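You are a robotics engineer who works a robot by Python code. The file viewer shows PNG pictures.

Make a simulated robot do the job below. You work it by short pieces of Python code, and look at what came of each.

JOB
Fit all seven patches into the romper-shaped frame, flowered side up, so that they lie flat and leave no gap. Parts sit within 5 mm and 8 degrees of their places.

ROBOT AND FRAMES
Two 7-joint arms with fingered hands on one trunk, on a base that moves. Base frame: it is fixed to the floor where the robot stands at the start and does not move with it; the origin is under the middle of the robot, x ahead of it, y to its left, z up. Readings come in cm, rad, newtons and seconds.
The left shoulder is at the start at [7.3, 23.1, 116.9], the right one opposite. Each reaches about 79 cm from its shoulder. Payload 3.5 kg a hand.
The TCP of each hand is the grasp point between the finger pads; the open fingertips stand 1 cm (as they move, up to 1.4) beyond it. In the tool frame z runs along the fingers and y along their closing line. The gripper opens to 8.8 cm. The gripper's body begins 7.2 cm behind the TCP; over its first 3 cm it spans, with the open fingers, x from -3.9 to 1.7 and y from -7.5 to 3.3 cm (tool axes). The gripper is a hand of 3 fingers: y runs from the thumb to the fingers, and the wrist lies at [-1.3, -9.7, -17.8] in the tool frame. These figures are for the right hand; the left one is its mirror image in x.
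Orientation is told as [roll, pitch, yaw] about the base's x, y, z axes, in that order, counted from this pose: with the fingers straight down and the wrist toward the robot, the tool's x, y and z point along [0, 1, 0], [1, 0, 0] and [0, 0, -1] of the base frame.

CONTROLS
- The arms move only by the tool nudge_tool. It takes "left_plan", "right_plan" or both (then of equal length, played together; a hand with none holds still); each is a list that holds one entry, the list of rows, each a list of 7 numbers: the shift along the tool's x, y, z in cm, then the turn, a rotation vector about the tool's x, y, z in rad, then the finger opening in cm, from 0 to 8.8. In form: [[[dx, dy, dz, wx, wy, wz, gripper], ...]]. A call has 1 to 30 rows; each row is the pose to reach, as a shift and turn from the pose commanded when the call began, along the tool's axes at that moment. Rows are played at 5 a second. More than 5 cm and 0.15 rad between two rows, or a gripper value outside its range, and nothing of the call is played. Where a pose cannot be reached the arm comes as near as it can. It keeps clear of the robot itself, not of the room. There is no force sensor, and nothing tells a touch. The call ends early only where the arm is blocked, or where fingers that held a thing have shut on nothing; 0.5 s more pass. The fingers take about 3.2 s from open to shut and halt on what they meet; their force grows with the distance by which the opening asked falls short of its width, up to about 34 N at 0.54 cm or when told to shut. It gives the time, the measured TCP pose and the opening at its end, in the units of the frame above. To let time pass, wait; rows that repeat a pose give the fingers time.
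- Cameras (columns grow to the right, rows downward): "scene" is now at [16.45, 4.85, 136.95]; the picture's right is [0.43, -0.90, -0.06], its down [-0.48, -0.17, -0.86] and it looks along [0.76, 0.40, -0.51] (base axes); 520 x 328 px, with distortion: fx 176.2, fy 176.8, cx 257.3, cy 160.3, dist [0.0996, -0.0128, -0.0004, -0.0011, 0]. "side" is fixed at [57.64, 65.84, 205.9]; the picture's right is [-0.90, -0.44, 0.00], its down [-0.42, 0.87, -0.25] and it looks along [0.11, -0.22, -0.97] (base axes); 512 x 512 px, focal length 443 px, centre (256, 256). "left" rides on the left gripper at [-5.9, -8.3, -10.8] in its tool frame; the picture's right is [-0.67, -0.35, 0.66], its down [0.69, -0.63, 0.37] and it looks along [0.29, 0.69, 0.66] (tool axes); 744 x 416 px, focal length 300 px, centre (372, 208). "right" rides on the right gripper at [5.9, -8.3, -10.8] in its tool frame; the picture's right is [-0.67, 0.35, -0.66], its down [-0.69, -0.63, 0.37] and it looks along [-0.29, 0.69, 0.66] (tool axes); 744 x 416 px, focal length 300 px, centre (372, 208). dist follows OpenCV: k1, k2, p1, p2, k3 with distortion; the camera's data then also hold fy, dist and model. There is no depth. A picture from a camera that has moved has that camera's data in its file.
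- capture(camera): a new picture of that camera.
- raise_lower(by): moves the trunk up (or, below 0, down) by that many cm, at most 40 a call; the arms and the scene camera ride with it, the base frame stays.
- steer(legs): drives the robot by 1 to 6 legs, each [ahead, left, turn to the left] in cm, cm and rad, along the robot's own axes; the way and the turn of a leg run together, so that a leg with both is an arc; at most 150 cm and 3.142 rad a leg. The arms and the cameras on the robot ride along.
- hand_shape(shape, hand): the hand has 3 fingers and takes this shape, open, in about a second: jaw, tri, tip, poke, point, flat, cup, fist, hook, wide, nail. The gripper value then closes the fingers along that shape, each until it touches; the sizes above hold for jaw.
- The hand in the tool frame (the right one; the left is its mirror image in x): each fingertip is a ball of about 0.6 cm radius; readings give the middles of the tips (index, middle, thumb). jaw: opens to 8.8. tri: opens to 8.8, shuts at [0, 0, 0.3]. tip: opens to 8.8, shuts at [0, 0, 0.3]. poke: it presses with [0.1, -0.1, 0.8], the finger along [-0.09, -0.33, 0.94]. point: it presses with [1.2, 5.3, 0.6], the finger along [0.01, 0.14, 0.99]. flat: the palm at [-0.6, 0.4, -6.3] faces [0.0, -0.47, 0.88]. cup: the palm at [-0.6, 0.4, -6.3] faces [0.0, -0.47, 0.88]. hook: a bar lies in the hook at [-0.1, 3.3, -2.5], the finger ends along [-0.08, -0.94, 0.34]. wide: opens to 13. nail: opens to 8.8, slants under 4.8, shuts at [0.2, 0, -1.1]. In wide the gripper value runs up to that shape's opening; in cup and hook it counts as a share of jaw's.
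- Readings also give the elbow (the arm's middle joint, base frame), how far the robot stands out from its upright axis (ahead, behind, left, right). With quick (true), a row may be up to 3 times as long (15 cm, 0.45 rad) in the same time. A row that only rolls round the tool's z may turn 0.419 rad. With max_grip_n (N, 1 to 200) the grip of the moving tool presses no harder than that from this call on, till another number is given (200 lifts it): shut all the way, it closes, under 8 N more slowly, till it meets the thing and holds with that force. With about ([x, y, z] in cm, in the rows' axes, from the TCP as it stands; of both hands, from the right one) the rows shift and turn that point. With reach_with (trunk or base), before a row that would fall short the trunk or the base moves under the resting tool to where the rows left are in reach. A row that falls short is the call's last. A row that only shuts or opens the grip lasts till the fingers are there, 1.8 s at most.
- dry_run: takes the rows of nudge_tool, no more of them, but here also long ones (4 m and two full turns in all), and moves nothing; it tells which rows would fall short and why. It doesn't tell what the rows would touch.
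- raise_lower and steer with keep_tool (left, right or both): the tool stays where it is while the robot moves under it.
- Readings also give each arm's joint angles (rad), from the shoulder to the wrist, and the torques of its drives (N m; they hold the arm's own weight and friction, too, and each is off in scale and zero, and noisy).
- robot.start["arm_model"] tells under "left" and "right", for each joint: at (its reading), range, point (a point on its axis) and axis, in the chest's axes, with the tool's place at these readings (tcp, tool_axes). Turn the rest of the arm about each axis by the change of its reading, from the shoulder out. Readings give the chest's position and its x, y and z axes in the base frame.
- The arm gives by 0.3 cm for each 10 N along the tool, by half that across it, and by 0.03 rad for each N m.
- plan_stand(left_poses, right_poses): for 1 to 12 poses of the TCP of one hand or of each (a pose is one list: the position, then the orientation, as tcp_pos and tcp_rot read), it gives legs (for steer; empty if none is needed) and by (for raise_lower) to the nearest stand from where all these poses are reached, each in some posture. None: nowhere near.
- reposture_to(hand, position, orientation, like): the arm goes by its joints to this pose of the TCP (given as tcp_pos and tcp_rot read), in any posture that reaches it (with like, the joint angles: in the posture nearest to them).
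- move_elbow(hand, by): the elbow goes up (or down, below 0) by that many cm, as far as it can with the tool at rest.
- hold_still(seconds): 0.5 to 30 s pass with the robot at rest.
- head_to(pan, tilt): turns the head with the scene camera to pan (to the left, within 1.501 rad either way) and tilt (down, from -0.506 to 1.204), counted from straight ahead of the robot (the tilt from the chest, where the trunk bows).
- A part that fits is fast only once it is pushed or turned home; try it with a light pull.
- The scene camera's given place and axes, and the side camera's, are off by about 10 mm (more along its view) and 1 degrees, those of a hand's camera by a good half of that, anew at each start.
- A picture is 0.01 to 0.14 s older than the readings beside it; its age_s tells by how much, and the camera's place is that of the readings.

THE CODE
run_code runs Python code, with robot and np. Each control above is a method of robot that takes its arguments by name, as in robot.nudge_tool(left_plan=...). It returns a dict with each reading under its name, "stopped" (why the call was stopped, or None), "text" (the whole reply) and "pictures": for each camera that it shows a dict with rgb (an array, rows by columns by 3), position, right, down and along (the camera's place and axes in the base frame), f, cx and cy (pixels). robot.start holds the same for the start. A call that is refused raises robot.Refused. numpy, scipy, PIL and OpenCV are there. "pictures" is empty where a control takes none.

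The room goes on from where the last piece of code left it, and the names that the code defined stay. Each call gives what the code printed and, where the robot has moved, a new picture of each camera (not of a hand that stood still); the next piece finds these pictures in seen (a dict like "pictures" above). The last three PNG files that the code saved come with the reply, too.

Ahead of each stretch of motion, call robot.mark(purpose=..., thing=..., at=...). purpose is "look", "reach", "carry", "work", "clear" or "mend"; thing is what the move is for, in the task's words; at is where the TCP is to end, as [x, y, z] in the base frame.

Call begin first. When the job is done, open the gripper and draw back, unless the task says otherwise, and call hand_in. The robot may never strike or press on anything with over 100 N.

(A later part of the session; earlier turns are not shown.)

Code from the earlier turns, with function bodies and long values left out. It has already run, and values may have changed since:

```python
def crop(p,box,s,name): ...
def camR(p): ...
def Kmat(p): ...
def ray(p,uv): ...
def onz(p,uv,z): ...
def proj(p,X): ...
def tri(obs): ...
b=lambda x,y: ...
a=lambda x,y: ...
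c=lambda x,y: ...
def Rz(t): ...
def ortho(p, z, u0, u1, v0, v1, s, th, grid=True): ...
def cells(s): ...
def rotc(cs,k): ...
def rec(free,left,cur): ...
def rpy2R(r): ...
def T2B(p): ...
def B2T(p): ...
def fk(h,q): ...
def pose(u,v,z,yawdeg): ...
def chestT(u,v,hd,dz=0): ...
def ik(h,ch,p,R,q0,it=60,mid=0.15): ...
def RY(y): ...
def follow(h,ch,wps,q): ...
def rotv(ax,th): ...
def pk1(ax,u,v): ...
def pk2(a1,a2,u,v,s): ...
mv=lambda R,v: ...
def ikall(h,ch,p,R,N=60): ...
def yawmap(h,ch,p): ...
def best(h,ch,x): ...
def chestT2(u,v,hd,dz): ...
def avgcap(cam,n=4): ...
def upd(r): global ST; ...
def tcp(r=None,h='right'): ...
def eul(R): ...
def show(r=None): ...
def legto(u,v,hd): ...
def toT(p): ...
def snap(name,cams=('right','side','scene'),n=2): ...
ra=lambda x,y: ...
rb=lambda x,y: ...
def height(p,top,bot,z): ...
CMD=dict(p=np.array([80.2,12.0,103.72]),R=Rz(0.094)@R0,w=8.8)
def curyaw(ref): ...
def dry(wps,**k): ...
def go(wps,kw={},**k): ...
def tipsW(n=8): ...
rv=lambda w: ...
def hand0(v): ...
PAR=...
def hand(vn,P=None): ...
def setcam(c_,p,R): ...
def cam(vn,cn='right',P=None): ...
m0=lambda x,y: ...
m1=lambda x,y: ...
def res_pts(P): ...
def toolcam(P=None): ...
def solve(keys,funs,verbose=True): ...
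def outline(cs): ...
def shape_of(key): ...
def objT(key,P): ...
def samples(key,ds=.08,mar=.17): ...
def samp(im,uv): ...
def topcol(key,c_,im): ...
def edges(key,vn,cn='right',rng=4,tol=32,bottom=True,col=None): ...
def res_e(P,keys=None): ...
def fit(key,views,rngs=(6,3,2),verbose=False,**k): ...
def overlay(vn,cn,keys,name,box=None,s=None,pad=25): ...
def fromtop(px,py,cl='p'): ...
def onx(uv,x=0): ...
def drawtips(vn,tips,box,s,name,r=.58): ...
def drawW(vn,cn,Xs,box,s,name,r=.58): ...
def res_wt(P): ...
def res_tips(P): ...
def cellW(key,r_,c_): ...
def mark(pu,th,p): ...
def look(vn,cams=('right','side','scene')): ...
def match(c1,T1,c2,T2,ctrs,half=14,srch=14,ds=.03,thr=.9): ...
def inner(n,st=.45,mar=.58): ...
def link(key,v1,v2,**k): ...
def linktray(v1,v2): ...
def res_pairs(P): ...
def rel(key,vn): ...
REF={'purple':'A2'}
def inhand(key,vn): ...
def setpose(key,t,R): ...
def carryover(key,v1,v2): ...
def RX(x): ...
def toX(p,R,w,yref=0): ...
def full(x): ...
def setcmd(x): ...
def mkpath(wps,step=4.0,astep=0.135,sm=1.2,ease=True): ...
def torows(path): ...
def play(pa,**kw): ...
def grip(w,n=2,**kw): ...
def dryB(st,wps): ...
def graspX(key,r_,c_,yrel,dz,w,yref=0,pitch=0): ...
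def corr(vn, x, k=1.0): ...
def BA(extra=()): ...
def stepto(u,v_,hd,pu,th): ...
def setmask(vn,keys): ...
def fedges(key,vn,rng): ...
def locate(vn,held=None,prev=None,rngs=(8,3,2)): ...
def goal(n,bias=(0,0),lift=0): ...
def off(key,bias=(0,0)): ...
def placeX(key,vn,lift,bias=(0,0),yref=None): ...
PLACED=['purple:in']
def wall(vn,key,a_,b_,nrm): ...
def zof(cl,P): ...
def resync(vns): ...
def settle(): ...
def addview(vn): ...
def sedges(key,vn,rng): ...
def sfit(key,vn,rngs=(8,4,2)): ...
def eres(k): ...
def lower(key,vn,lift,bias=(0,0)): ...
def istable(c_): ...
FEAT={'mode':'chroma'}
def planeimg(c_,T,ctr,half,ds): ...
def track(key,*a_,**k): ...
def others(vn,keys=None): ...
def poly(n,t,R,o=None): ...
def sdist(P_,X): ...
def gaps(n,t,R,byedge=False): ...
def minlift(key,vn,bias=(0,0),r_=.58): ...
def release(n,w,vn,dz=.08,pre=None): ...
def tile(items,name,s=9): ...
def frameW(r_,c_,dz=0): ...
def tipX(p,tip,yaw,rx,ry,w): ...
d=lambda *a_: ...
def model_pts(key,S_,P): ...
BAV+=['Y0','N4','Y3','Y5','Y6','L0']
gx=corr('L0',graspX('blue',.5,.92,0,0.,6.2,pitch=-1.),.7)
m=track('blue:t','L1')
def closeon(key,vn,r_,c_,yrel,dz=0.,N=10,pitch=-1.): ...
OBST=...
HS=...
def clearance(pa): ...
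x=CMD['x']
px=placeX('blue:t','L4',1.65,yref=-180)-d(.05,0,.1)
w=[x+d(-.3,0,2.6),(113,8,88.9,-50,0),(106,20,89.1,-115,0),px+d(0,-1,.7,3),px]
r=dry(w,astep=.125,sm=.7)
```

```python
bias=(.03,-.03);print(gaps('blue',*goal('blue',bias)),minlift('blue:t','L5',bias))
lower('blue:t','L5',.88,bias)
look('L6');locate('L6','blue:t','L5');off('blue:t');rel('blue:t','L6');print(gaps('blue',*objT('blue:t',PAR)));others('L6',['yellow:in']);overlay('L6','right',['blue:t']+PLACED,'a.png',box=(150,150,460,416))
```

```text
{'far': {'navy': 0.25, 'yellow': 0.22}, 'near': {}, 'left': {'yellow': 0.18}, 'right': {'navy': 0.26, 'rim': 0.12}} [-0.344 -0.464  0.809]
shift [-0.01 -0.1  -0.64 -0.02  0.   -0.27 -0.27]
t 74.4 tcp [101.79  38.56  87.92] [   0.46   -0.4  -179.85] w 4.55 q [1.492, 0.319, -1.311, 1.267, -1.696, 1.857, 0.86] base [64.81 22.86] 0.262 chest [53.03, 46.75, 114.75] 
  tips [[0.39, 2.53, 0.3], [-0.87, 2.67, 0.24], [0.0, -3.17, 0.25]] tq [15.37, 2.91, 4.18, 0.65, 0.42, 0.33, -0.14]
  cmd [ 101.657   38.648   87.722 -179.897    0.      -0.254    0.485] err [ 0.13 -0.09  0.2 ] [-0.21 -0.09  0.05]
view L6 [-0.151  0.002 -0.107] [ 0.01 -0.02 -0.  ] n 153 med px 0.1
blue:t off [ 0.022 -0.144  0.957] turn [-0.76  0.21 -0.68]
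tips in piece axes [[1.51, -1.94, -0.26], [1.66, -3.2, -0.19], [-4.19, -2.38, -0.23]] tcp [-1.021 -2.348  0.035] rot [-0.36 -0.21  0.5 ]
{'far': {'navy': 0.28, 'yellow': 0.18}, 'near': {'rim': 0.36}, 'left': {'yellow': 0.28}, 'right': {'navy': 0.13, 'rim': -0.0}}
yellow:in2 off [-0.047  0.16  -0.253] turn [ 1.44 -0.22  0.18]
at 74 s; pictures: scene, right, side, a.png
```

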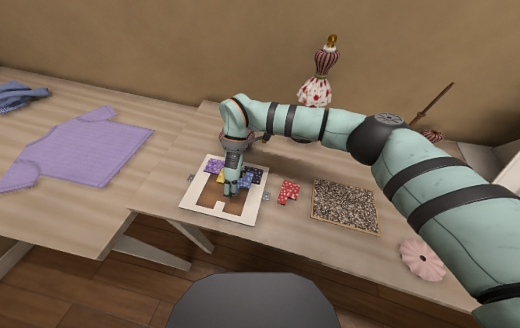

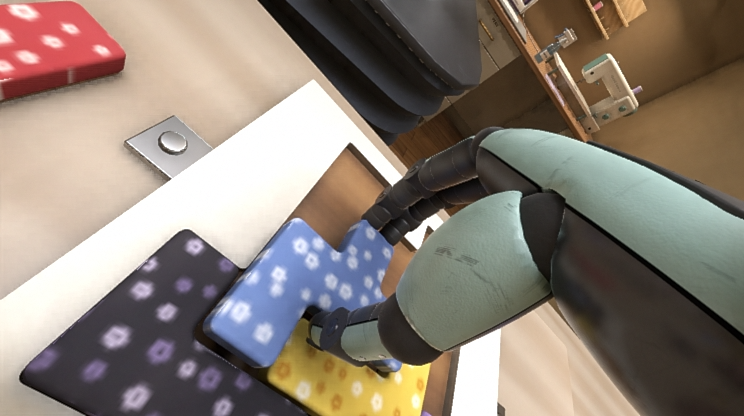

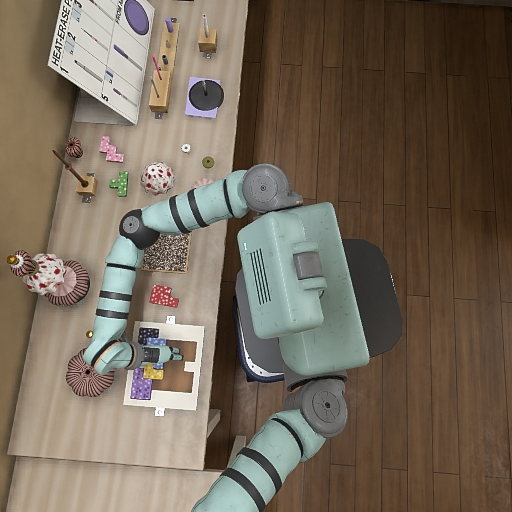

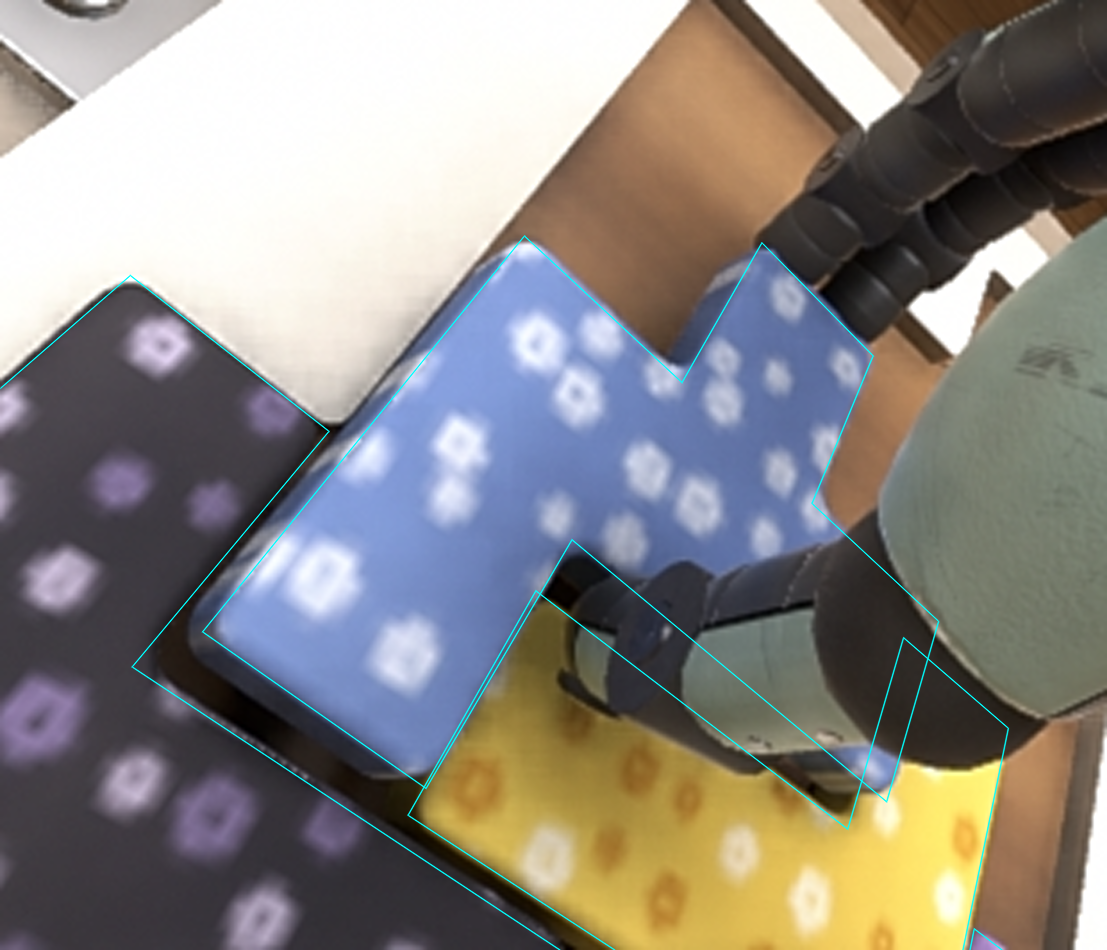

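```python
def others(vn,keys=None,full_=False):
    for k in keys or PLACED:
        PAR[k+'2']=PAR[k].copy() if full_ else PAR[k][:3].copy();m=track(k+'2',vn,(10,6),verbose=False)
        if m is not None:print(len(m),end=' ');off(k+'2')
others('L6',['yellow:in','navy:in']);others('L5',['yellow:in','navy:in'])
x=CMD['x']+d(0,.1,-.07,.5,0,.4);play([(x+CMD['x'])/2,x])
look('L7');locate('L7','blue:t','L6');off('blue:t');rel('blue:t','L7');print(gaps('blue',*objT('blue:t',PAR)));overlay('L7','right',['blue:t']+PLACED,'a.png',box=(150,150,460,416))
```

```text
11 yellow:in2 off [ 0.044 -0.055  0.   ] turn [0.   0.   0.22]
9 navy:in2 off [ 0.073 -0.108  0.   ] turn [ 0.    0.   -0.11]
13 yellow:in2 off [ 0.054 -0.069  0.   ] turn [0.   0.   0.38]
12 navy:in2 off [ 0.075 -0.118  0.   ] turn [ 0.    0.   -0.16]
t 75.0 tcp [101.76  38.71  87.72] [  -0.23   -0.74 -179.22] w 4.55 q [1.489, 0.318, -1.309, 1.265, -1.695, 1.852, 0.85] base [64.81 22.86] 0.262 chest [53.03, 46.75, 114.75] 
  tips [[0.39, 2.53, 0.3], [-0.87, 2.67, 0.24], [0.0, -3.17, 0.25]] tq [15.55, 2.97, 4.25, 0.54, 0.35, 0.27, -0.11]
  cmd [ 101.657   38.748   87.652 -179.397    0.       0.146    0.485] err [ 0.11 -0.04  0.07] [0.07 0.26 0.18]
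view L7 [-0.12   0.017 -0.045] [-0.03 -0.04 -0.12] n 165 med px 0.09
blue:t off [-0.081  0.001  0.879] turn [-0.14  0.51 -0.29]
tips in piece axes [[1.51, -1.94, -0.26], [1.66, -3.2, -0.19], [-4.19, -2.38, -0.22]] tcp [-1.022 -2.348  0.036] rot [-0.4 -0.2  0.5]
{'far': {'navy': 0.37, 'yellow': 0.31}, 'near': {'yellow': 0.39}, 'left': {'yellow': 0.14}, 'right': {'navy': 0.28, 'rim': 0.14}}
at 75 s; pictures: scene, side, a.png
```

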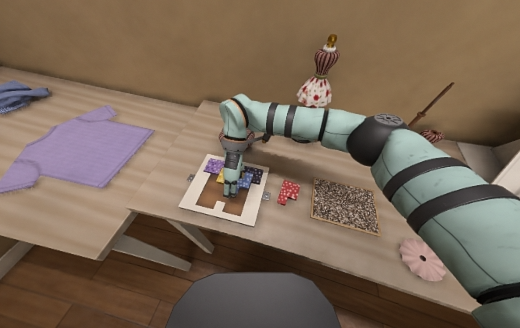

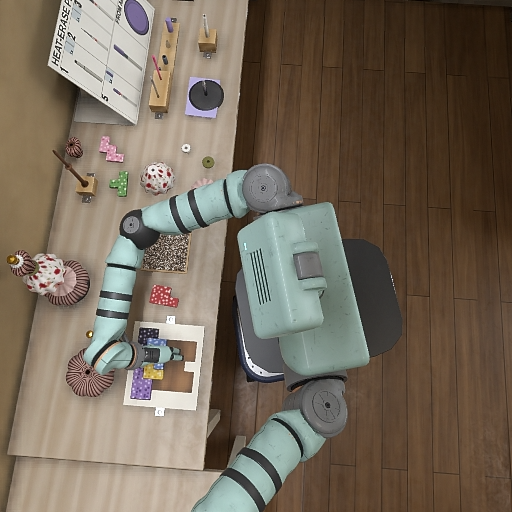

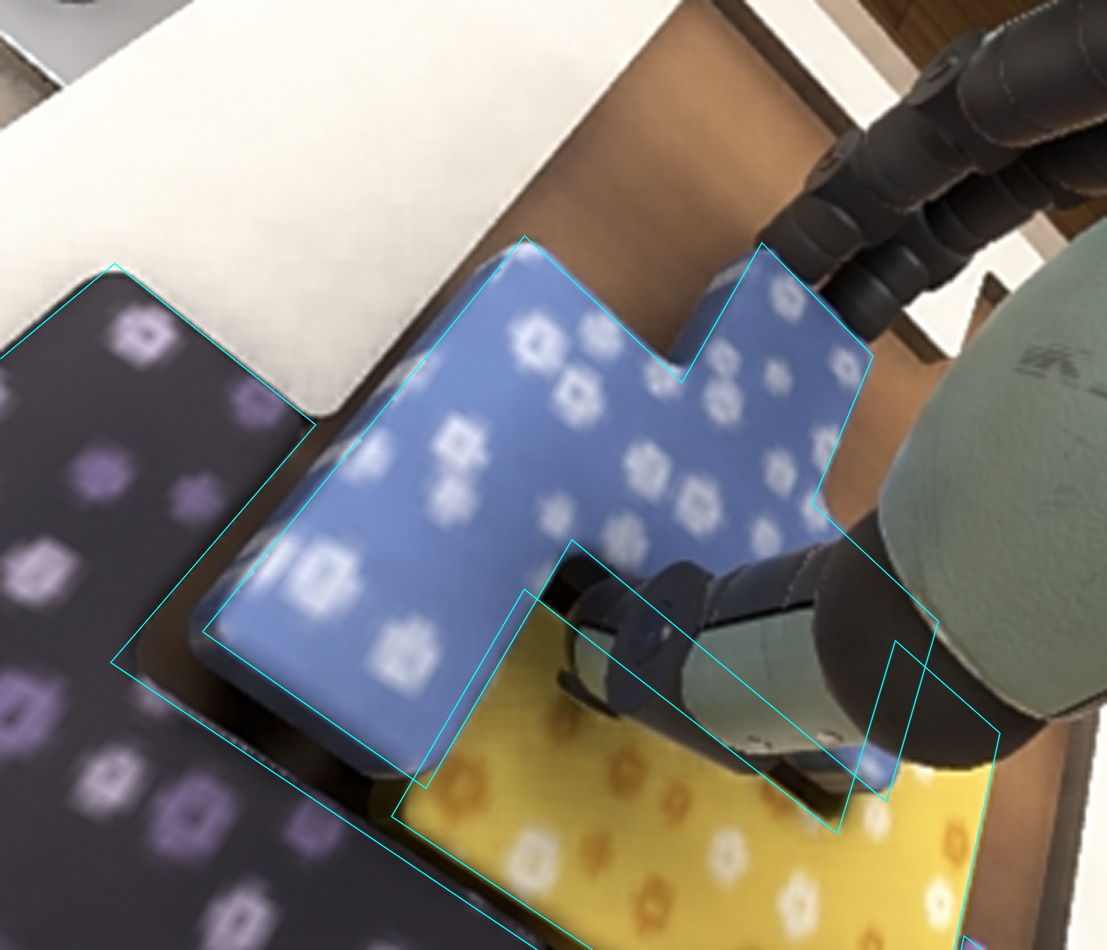

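```python
release('blue',5.8,'L8',dz=0,pre=[.14,0,-.02]);others('L8',['yellow:in','navy:in'])
```

```text
t 76.8 tcp [101.72  38.78  87.66] [  -0.23   -0.74 -179.22] w 5.91 q [1.491, 0.316, -1.311, 1.258, -1.693, 1.855, 0.843] base [64.81 22.86] 0.262 chest [53.02, 46.76, 114.75] 
  tips [[0.55, 3.38, 0.36], [-0.88, 3.49, 0.32], [0.06, -3.56, 0.31]] tq [14.93, 3.21, 4.21, 0.66, 0.33, 0.21, -0.07]
  cmd [ 101.797   38.748   87.632 -179.397    5.8      0.146    0.485] err [-0.08  0.03  0.03] [0.07 0.26 0.18]
view L8 [-0.033  0.061  0.022] [ 0.05 -0.03 -0.01] n 168 med px 0.07
blue:in [100.679  36.42 ] yaw -180.25 (np.float64(-0.046), array([-0.03,  0.07])) n 72 med px 0.04
blue:in off [-0.026  0.039 -0.046] turn [-0.03  0.07 -0.63]
tips in piece axes [[2.27, -1.74, 0.64], [2.41, -3.17, 0.69], [-4.66, -2.35, 0.62]] tcp [-1.1   -2.345  0.966] rot [-0.29 -0.65  0.96]
{'far': {'navy': 0.33, 'yellow': 0.23}, 'near': {'yellow': 0.33}, 'left': {'yellow': 0.1}, 'right': {'navy': 0.31, 'rim': 0.17}}
11 yellow:in2 off [ 0.049 -0.044  0.   ] turn [0.   0.   0.55]
12 navy:in2 off [ 0.065 -0.105  0.   ] turn [ 0.    0.   -0.05]
at 77 s; pictures: scene, right, side, a.png
```

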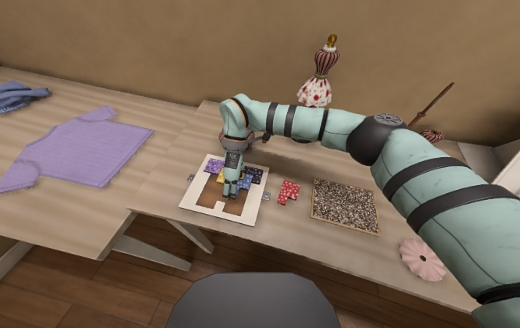

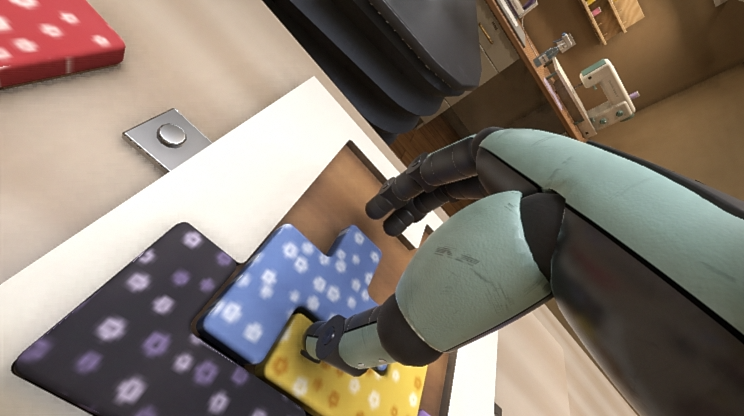

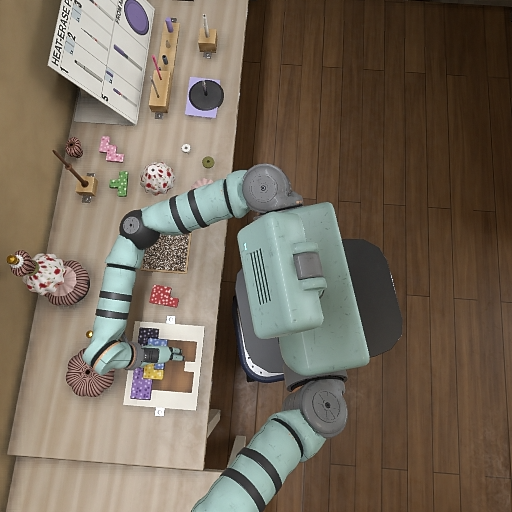

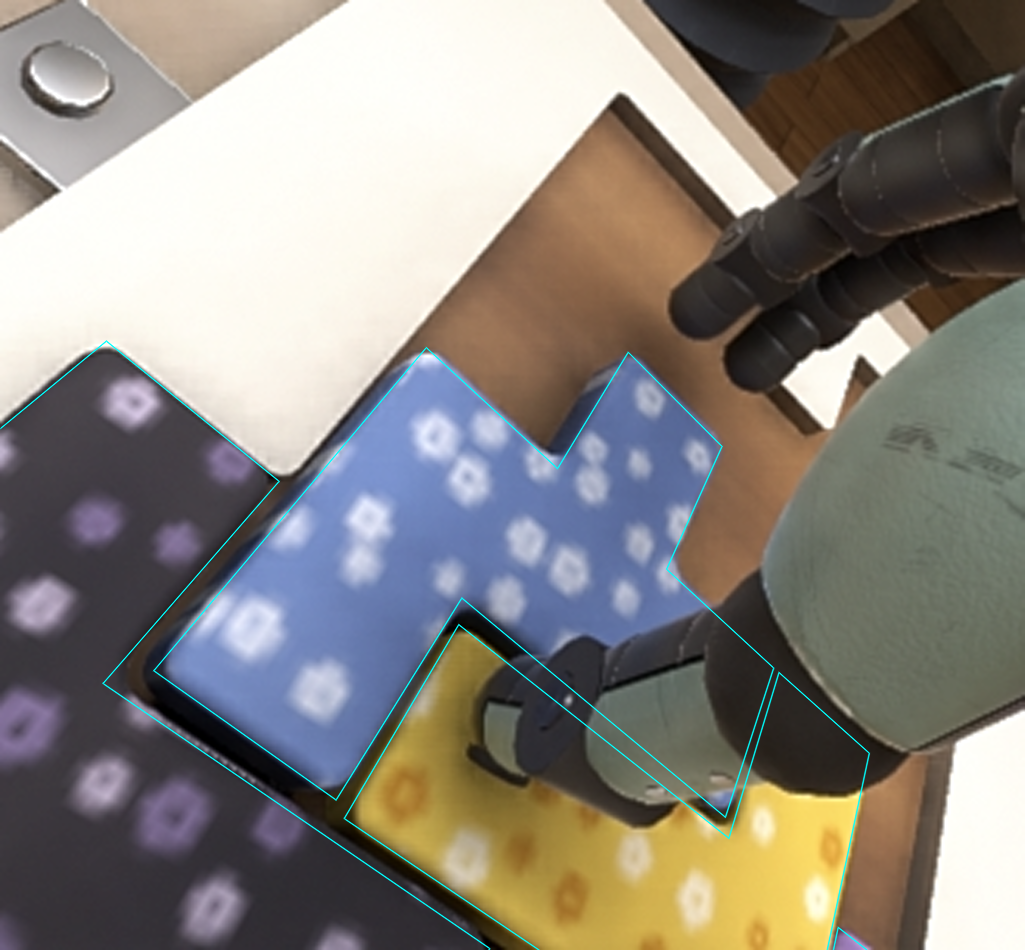

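```python
PAR['blue:in'][3:]=0
hx=graspX('red',.75,.5,-90,3.,6.2,yref=-90,pitch=-1.);x=CMD['x'];print(hx)
q=frameW(4.25,4.5)
t=robot.dry_run(right_plan=[torows([x+d(0,0,2),hx,hx-d(0,0,3),hx,(104,30,89,-180,6),(q[0],q[1],89,-270,6),(q[0],q[1],87,-270,6),(q[0],q[1],90,-270,6),(104,25,92,-180,6),(108,5,96,-90,6),(126.8,-18.7,96,-2,6),(126.8,-18.7,86.3,-2,6)])])['text'];print(t)
assert t.startswith('every')
w=[x+d(0,0,2),hx+d(0,0,.8),hx];print(clearance(mkpath(w)))
mark('reach','red patch',hx-d(0,0,3));go(w,sm=.6)
look('R0');FEAT['mode']='chroma';link('red','R0','B1');r0=PAR['red'].copy();sfit('red','R0',(6,3,2));PAR['red']=r0;linktray('R0','A2')
BAV+=['L5','R0'];BA(['bev','ht']);eres(('red','R0','right'));rel('red','R0');overlay('R0','right',['red'],'a.png',pad=40)
```

```text
[104.963  23.405  89.341 -95.006   6.2    -0.996   0.087]
every row is in reach
right fingertips at the last pose, as now bent (base frame): [[127.8, 31.3, 86.0], [128.4, 30.0, 86.0], [121.4, 28.5, 86.0]]
{}
t 80.0 tcp [105.09  23.33  89.37] [ -0.29  -0.92 -94.65] w 6.21 q [1.864, 0.548, -1.81, 1.794, -1.955, 2.068, -0.414] base [64.81 22.86] 0.262 chest [53.02, 46.75, 114.76] 
  tips [[0.52, 3.64, 0.28], [-0.9, 3.64, 0.27], [0.0, -3.73, 0.24]] tq [14.14, 4.69, 3.87, -0.25, -0.03, 0.19, -0.07]
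  cmd [104.963  23.405  89.341 -95.006   6.2    -0.996   0.087] err [ 0.12 -0.07  0.03] [0.11 0.28 0.35]
link red R0 B1 30 [-0.095 -0.064] [0.007 0.006]
('red', 'R0', 'right') [107.102  24.552  -0.09 ] {(2, 0): (3, 0.63), (3, 0): (26, 0.38), (4, 0): (22, -0.06), (4, 1): (33, 0.06), (5, 0): (15, -0.53), (5, 1): (24, 0.46)}
tray R0 A2 26 [-0.136 -0.175] [0.027 0.044]
{'he': [-0.5715, 0.8209, 0.7283, -0.0102, 0.001, -0.0004], 'zt': [85.141], 'hf': [1.0493], 'th': [1.038], 'c': [2.5987], 'g': [0.1001], 'gf': [0.0455], 'bw': [1.6152], 'frame': [108.439, 49.3974, 0.0065], 'v_R0': [-0.0647, 0.0026, 0.085, -0.0013, 0.0, -0.0009], 'bev': [0.1075], 'ht': [0.66]}
('red', 'R0', 'right') [107.018  24.52   -0.089] {(2, 0): (3, 0.12), (3, 0): (26, -0.06), (4, 0): (22, -0.12), (4, 1): (33, -0.02), (5, 0): (15, -0.51), (5, 1): (24, 0.36)}
tips in piece axes [[-1.3, -4.99, 2.99], [-2.72, -5.0, 3.0], [-1.87, 2.38, 2.89]] tcp [-1.842 -1.348  3.201] rot [ -0.22  -1.04 -89.62]
at 80 s; pictures: scene, right, side, a.png
```

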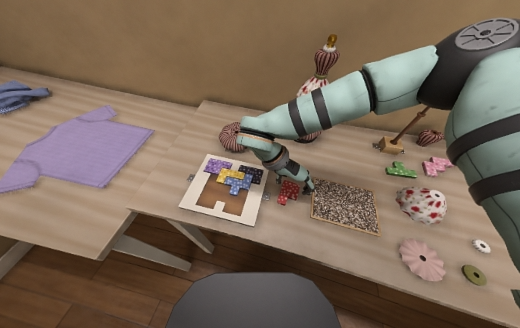

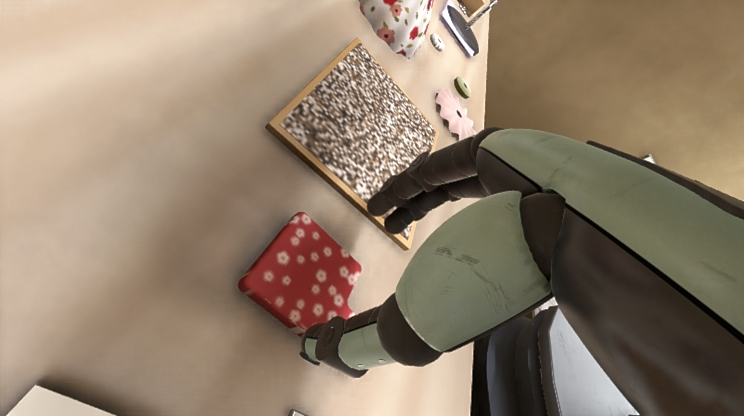

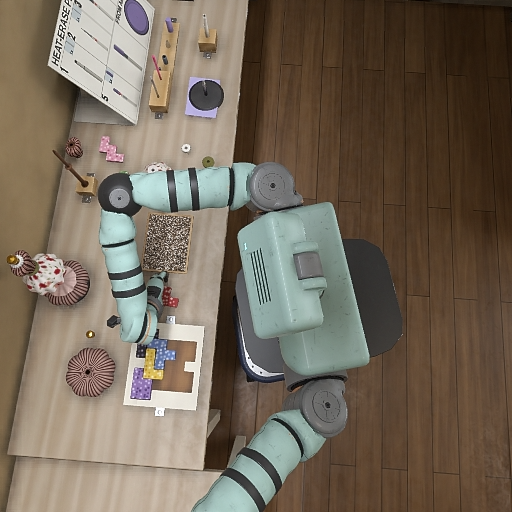

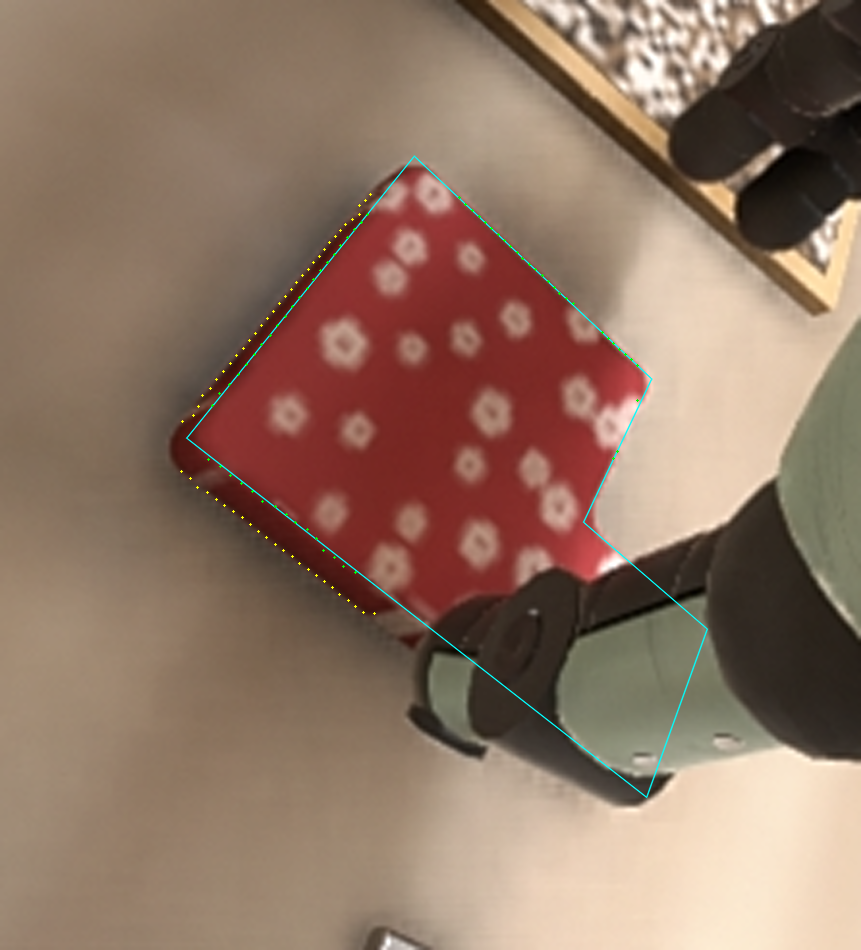

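```python
REF['red']=['R0','B1']
gx=corr('R0',graspX('red',.77,.5,-90,-.06,6.2,yref=-90,pitch=-1.),.8);go([gx],step=1.4)
look('R1',('right',));PAR['red:t']=np.r_[PAR['red'],0,0,0];m=track('red:t','R1');rel('red:t','R1')
assert m is not None
closeon('red:t','R1',.77,.5,-90,dz=-.06)
look('R2',('right',));track('red:t','R2');rel('red:t','R2');overlay('R2','right',['red:t'],'a.png',pad=50)
```

```text
t 81.3 tcp [104.81  23.41  86.16] [  0.29  -1.15 -95.22] w 6.21 q [1.796, 0.504, -1.833, 1.758, -1.986, 2.023, -0.361] base [64.81 22.86] 0.262 chest [53.02, 46.73, 114.76] 
  tips [[0.52, 3.64, 0.28], [-0.9, 3.64, 0.27], [0.0, -3.73, 0.24]] tq [13.64, 4.06, 3.52, -0.3, -0.01, 0.14, -0.14]
  cmd [104.83   23.454  86.12  -95.321   6.2    -0.979  -0.088] err [-0.02 -0.04  0.04] [-0.19 -0.09  0.1 ]
red:t [107.082  24.519] yaw -5.0 (np.float64(0.018), array([-0.14, -0.09])) n 157 med px 0.07
tips in piece axes [[-1.6, -4.95, -0.34], [-3.02, -4.94, -0.33], [-2.08, 2.42, -0.43]] tcp [-2.103 -1.303 -0.125] rot [  0.16  -1.   -90.28]
grasp error [-0.102  0.005 -0.066]
t 82.9 tcp [104.81  23.42  86.16] [  0.23  -1.03 -95.34] w 4.48 q [1.796, 0.504, -1.833, 1.758, -1.988, 2.021, -0.361] base [64.81 22.86] 0.262 chest [53.02, 46.73, 114.76] 
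  tips [[0.49, 2.72, 0.25], [-0.86, 2.83, 0.38], [0.07, -3.04, 0.27]] tq [14.12, 3.92, 3.61, -0.43, 0.05, 0.27, -0.11]
  cmd [104.83   23.454  86.12  -95.321   0.     -0.979  -0.088] err [-0.02 -0.03  0.04] [-0.07 -0.04 -0.01]
red:t [107.097  24.692] yaw -5.02 (np.float64(0.038), array([0.14, 0.05])) n 149 med px 0.06
tips in piece axes [[-1.63, -4.19, -0.34], [-2.98, -4.3, -0.47], [-2.02, 1.57, -0.48]] tcp [-2.107 -1.465 -0.147] rot [  0.3   -1.19 -90.31]
at 83 s; pictures: scene, right, side, a.png
```

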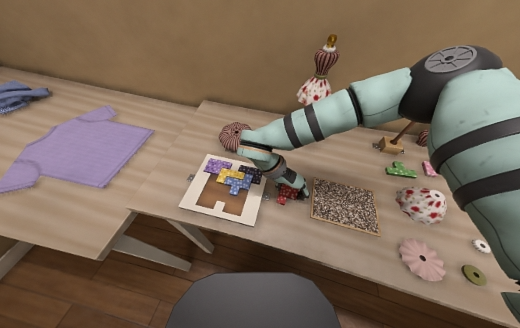

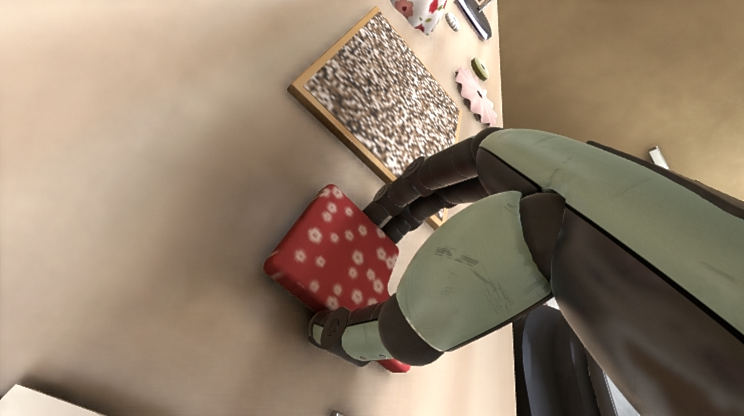

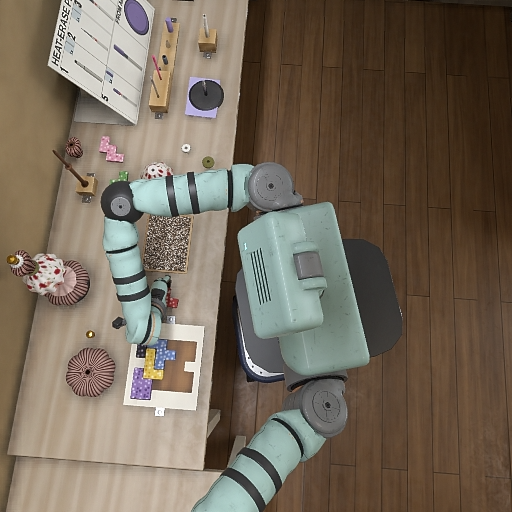

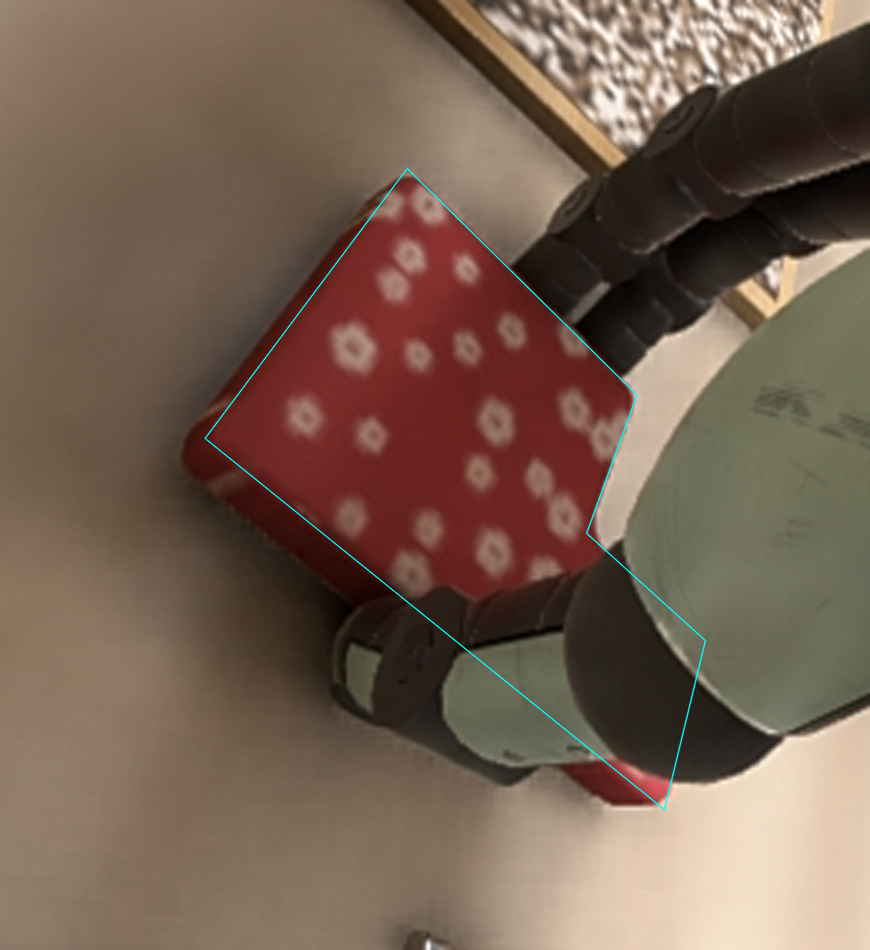

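```python
x=CMD['x'];px=placeX('red:t','R2',1.6,yref=-270);print(px)
w=[x+d(0,0,2.3),x+d(-.5,1,2.7,-12),px+d(.2,-.4,.5,5),px];r=dry(w,sm=.5);print(clearance(mkpath(w)))
assert r['text'].startswith('every')
mark('carry','red patch',placeX('red:t','R2',.45,yref=-270));go(w,sm=.5)
look('R3');locate('R3','red:t','R2');off('red:t');rel('red:t','R3');others('R3');overlay('R3','right',['red:t','fin','fout']+PLACED,'a.png',box=(60,60,600,416))
```

```text
[  97.628   37.798   88.254 -269.932    0.       1.189    0.297]
26 rows: every row is in reach
right fingertips at the last pose, as now bent (base frame): [[75.2, 73.6, 88.1], [76.5, 74.2, 88.1], [77.8, 68.4, 87.9]]
{}
t 88.6 tcp [97.54 37.77 88.41] [ 0.52 -1.03 90.3 ] w 4.48 q [1.016, 0.527, -1.014, 2.107, -2.641, 1.454, 2.991] base [64.81 22.86] 0.262 chest [53.02, 46.71, 114.82] 
  tips [[0.49, 2.72, 0.25], [-0.86, 2.83, 0.38], [0.07, -3.04, 0.27]] tq [10.92, 2.11, 3.87, 1.94, -0.18, -0.69, -0.14]
  cmd [  97.628   37.798   88.254 -269.932    0.       1.189    0.297] err [-0.09 -0.03  0.16] [-0.16  0.22  0.24]
view R3 [ 0.017  0.021 -0.054] [-0.01  0.03 -0.11] n 211 med px 0.12
red:t off [ 0.039 -0.028  1.684] turn [ 0.03  0.1  -0.54]
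tips in piece axes [[-1.6, -4.17, -0.33], [-2.95, -4.29, -0.47], [-2.05, 1.59, -0.46]] tcp [-2.104 -1.449 -0.135] rot [  0.48  -1.02 -89.68]
too few 0
19 navy:in2 off [ 0.034 -0.126  0.   ] turn [0.   0.   0.06]
too few 0
15 blue:in2 off [-0.03   0.003  0.   ] turn [ 0.    0.   -0.47]
at 89 s; pictures: scene, right, side, a.png
```

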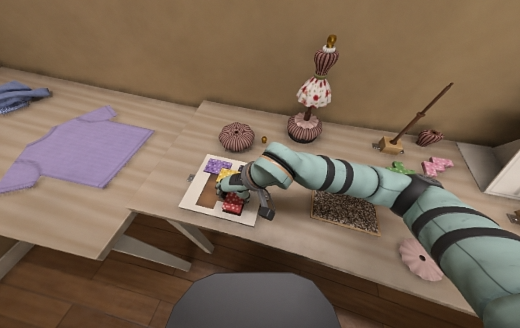

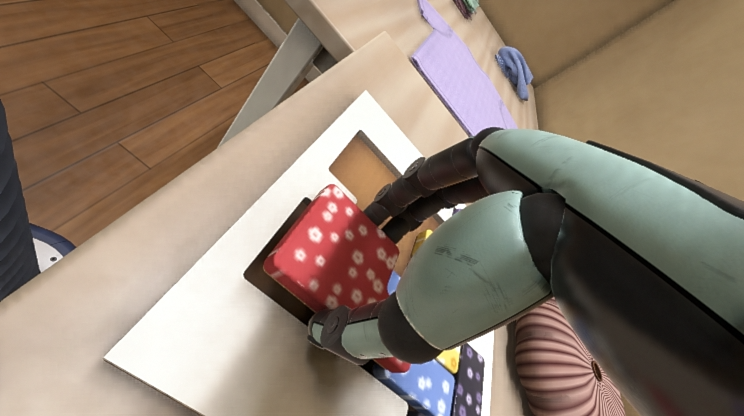

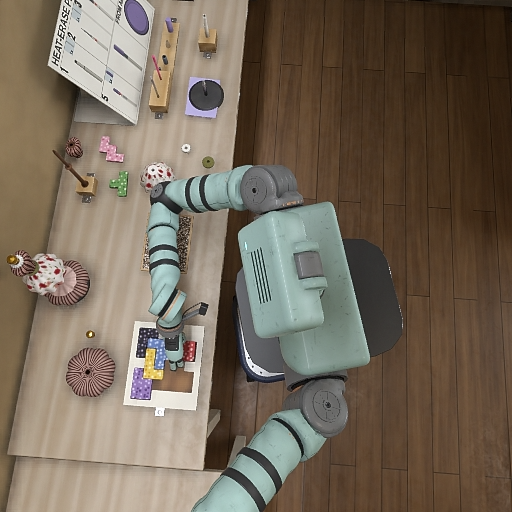

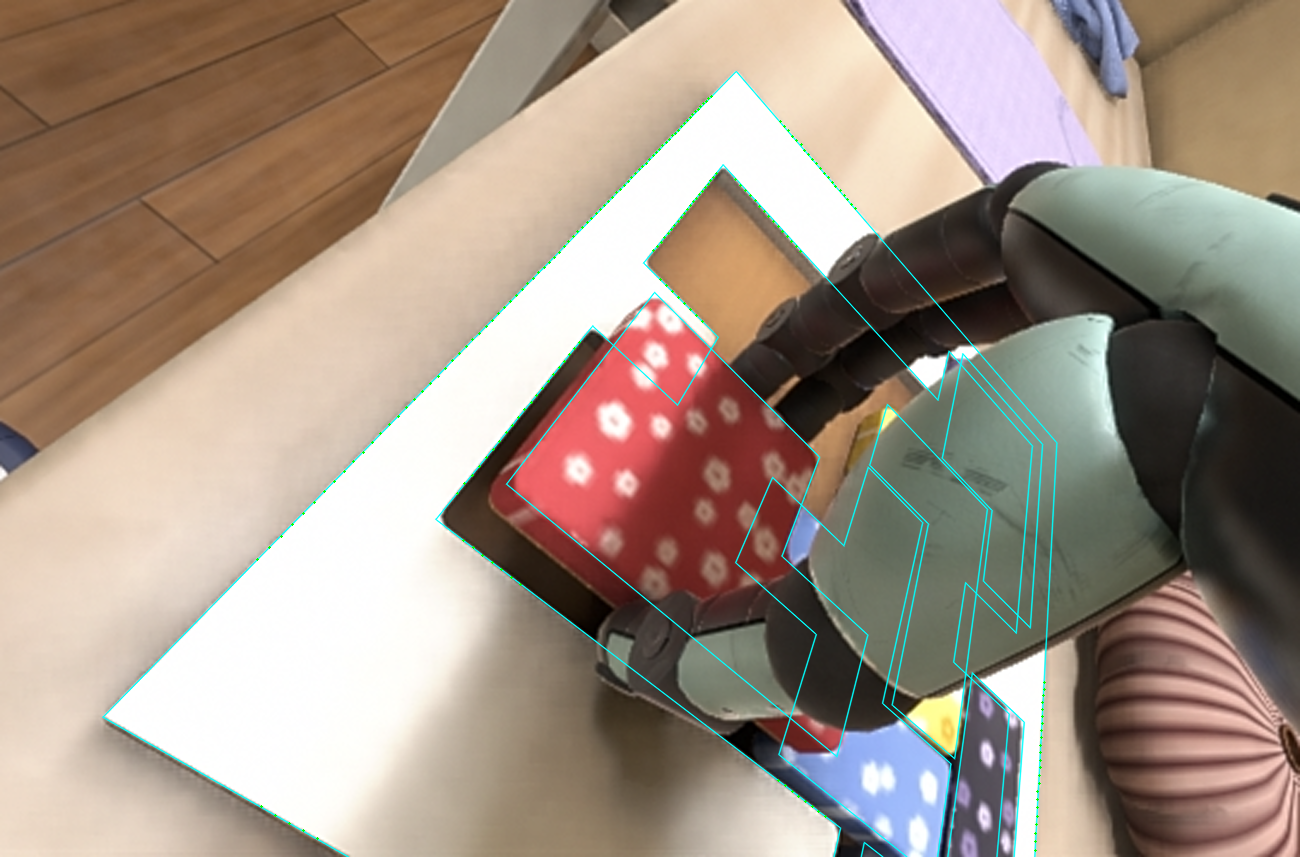

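```python
bias=(-.02,-.02);print(gaps('red',*goal('red',bias)),minlift('red:t','R3',bias))
lower('red:t','R3',minlift('red:t','R3',bias).max()+.03,bias)
look('R4');locate('R4','red:t','R3');off('red:t');rel('red:t','R4');print(gaps('red',*objT('red:t',PAR)));others('R4',['blue:in']);overlay('R4','right',['red:t','fin'],'a.png',box=(180,130,480,416))
```

```text
{'far': {'blue': 0.16, 'rim': 0.36}, 'near': {'rim': 0.13}, 'left': {'blue': 0.28, 'rim': 0.17}, 'right': {'rim': 0.13}} [ 0.203 -0.159  0.427]
shift [-0.06  0.01 -1.23  0.54  0.   -0.03 -0.09]
t 89.5 tcp [97.46 37.77 87.15] [ 0.57 -1.03 90.42] w 4.48 q [0.991, 0.522, -1.028, 2.091, -2.655, 1.431, 2.979] base [64.81 22.86] 0.262 chest [53.01, 46.71, 114.83] 
  tips [[0.49, 2.72, 0.25], [-0.86, 2.83, 0.38], [0.07, -3.04, 0.27]] tq [10.86, 2.2, 3.29, 1.74, 0.06, -0.37, -0.18]
  cmd [  97.565   37.806   87.027 -269.393    0.       1.155    0.206] err [-0.11 -0.04  0.12] [-0.13  0.38 -0.18]
view R4 [ 0.021  0.015 -0.049] [ 0.03  0.04 -0.05] n 211 med px 0.11
red:t off [-0.037 -0.019  0.463] turn [ 0.01  0.06 -0.41]
tips in piece axes [[-1.6, -4.17, -0.33], [-2.94, -4.3, -0.47], [-2.05, 1.58, -0.46]] tcp [-2.105 -1.454 -0.135] rot [  0.52  -1.04 -89.64]
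{'far': {'blue': 0.19, 'rim': 0.33}, 'near': {'rim': 0.1}, 'left': {'blue': 0.31, 'rim': 0.14}, 'right': {'rim': 0.1}}
20 blue:in2 off [-0.006  0.012  0.   ] turn [ 0.    0.   -0.84]
at 89 s; pictures: scene, right, side, a.png
```

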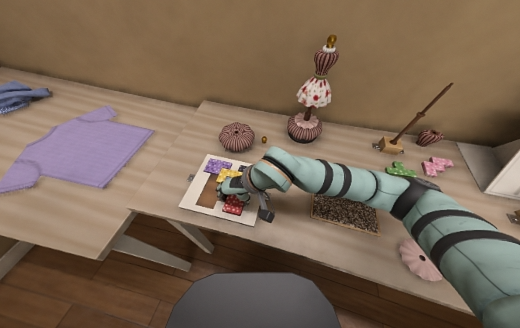

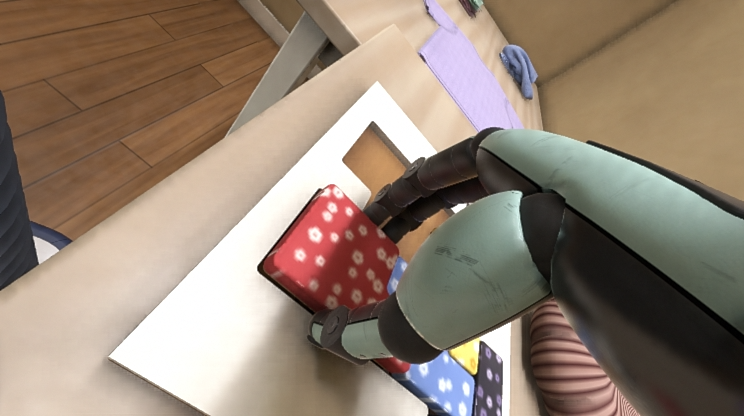

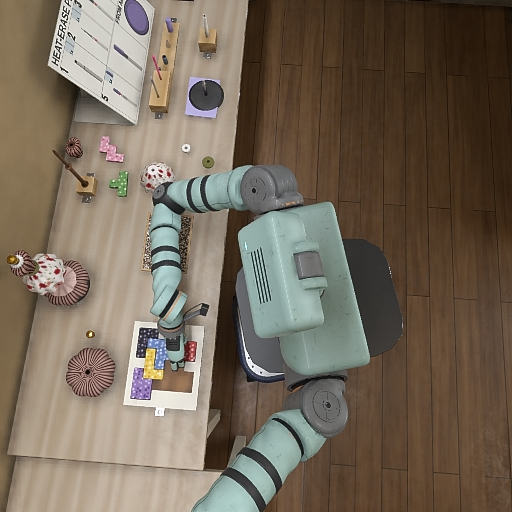

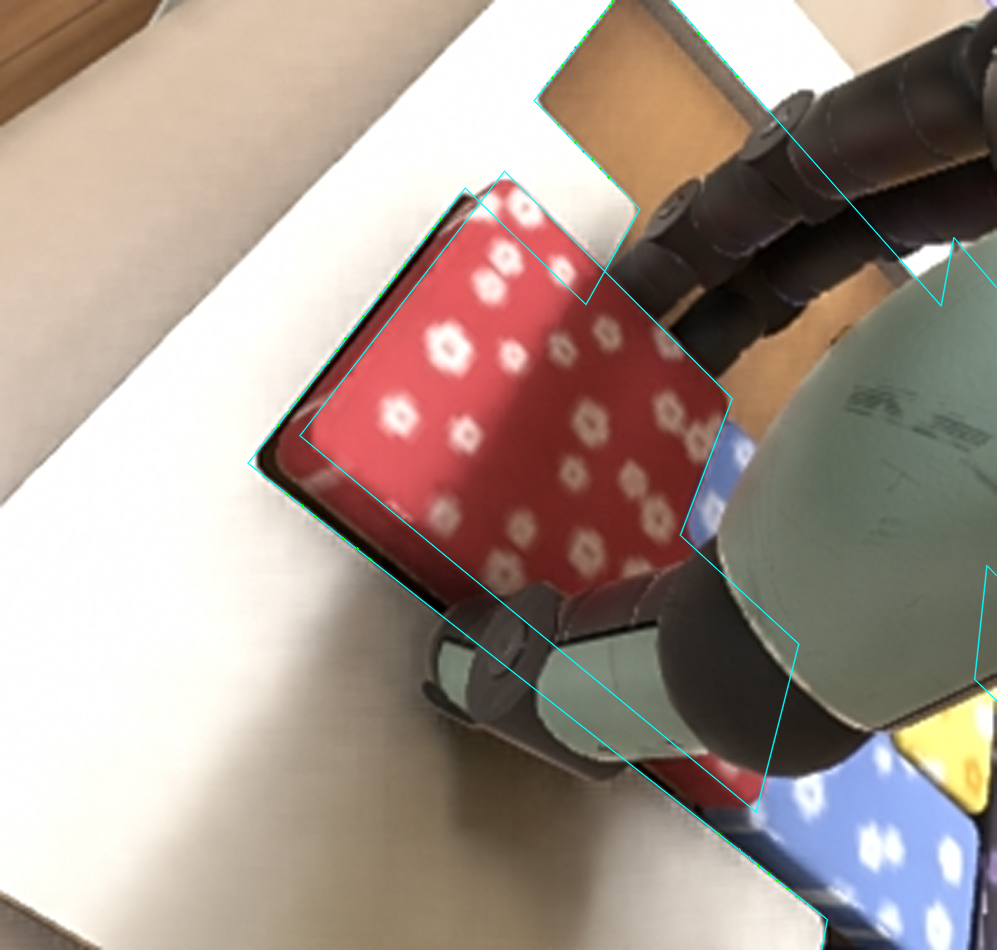

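```python
release('red',5.9,'R5',dz=0.03);others('R5',['blue:in'])
x=CMD['x'];gq=frameW(3,1.5);pq=frameW(4.5,2);print(gq,pq)
def chk(w): return robot.dry_run(right_plan=[torows([np.r_[x_,6] if len(x_)==4 else x_ for x_ in w])])['text'].split('\nright fing')[0][:230]
back=[x+d(0,0,2),(104,25,92,-180),(108,5,96,-90)]
print('P',chk(back+[(126.8,-18.7,96,-2),(126.8,-18.7,86.3,-2),(126.8,-18.7,96,-2),(108,5,96,-90),(*pq[:2],88,-180),(*pq[:2],87,-180)]))
print('G2',chk(back+[(122,-7.6,96,5),(122,-7.6,86.3,5),(122,-7.6,96,5),(110,10,96,-30),(*gq[:2],89,-90),(*gq[:2],87.5,-90)]))
print('G',chk(back+[(121.2,-7.4,96,-85),(121.2,-7.4,86.3,-85),(121.2,-7.4,96,-85),(108,10,96,-130),(100.6,46.5,89,-180),(100.6,46.5,87.5,-180)]))
```

```text
t 91.2 tcp [97.48 37.75 87.13] [ 0.46 -0.97 90.3 ] w 5.95 q [0.99, 0.522, -1.028, 2.093, -2.655, 1.429, 2.981] base [64.81 22.86] 0.262 chest [53.01, 46.72, 114.82] 
  tips [[0.5, 3.45, 0.44], [-0.9, 3.59, 0.45], [-0.01, -3.66, 0.21]] tq [11.38, 2.52, 3.78, 2.45, -0.09, -0.63, -0.11]
  cmd [  97.565   37.806   87.057 -269.393    5.9      1.155    0.206] err [-0.08 -0.06  0.07] [-0.19  0.26 -0.3 ]
view R5 [ 0.014  0.006 -0.042] [ 0.03  0.08 -0.02] n 214 med px 0.12
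red:in [95.535 36.39 ] yaw -179.75 (np.float64(-0.013), array([-0.06,  0.05])) n 151 med px 0.08
red:in off [ 0.006  0.066 -0.013] turn [-0.06  0.05 -0.12]
tips in piece axes [[-1.58, -4.79, -0.04], [-2.98, -4.93, -0.06], [-2.1, 2.32, 0.05]] tcp [-2.088 -1.336  0.326] rot [  0.5   -1.1  -89.97]
{'far': {'blue': 0.14}, 'near': {'rim': 0.15}, 'left': {'blue': 0.2, 'rim': 0.07}, 'right': {'rim': 0.2}}
19 blue:in2 off [-0.011  0.01   0.   ] turn [ 0.    0.   -0.76]
[100.668  45.448  86.801] [96.779 44.124 86.801]
P every row is in reach
G2 right hand would fall short: row 8, 9 (row 8: the arm would meet the robot's body; short by 2.9 cm and 0.087 rad; no clear posture reaches the last pose from here; it does with the base 7.1 cm ahead and 7.1 to the left; it does wi
G every row is in reach
at 91 s; pictures: scene, right, side, a.png
```

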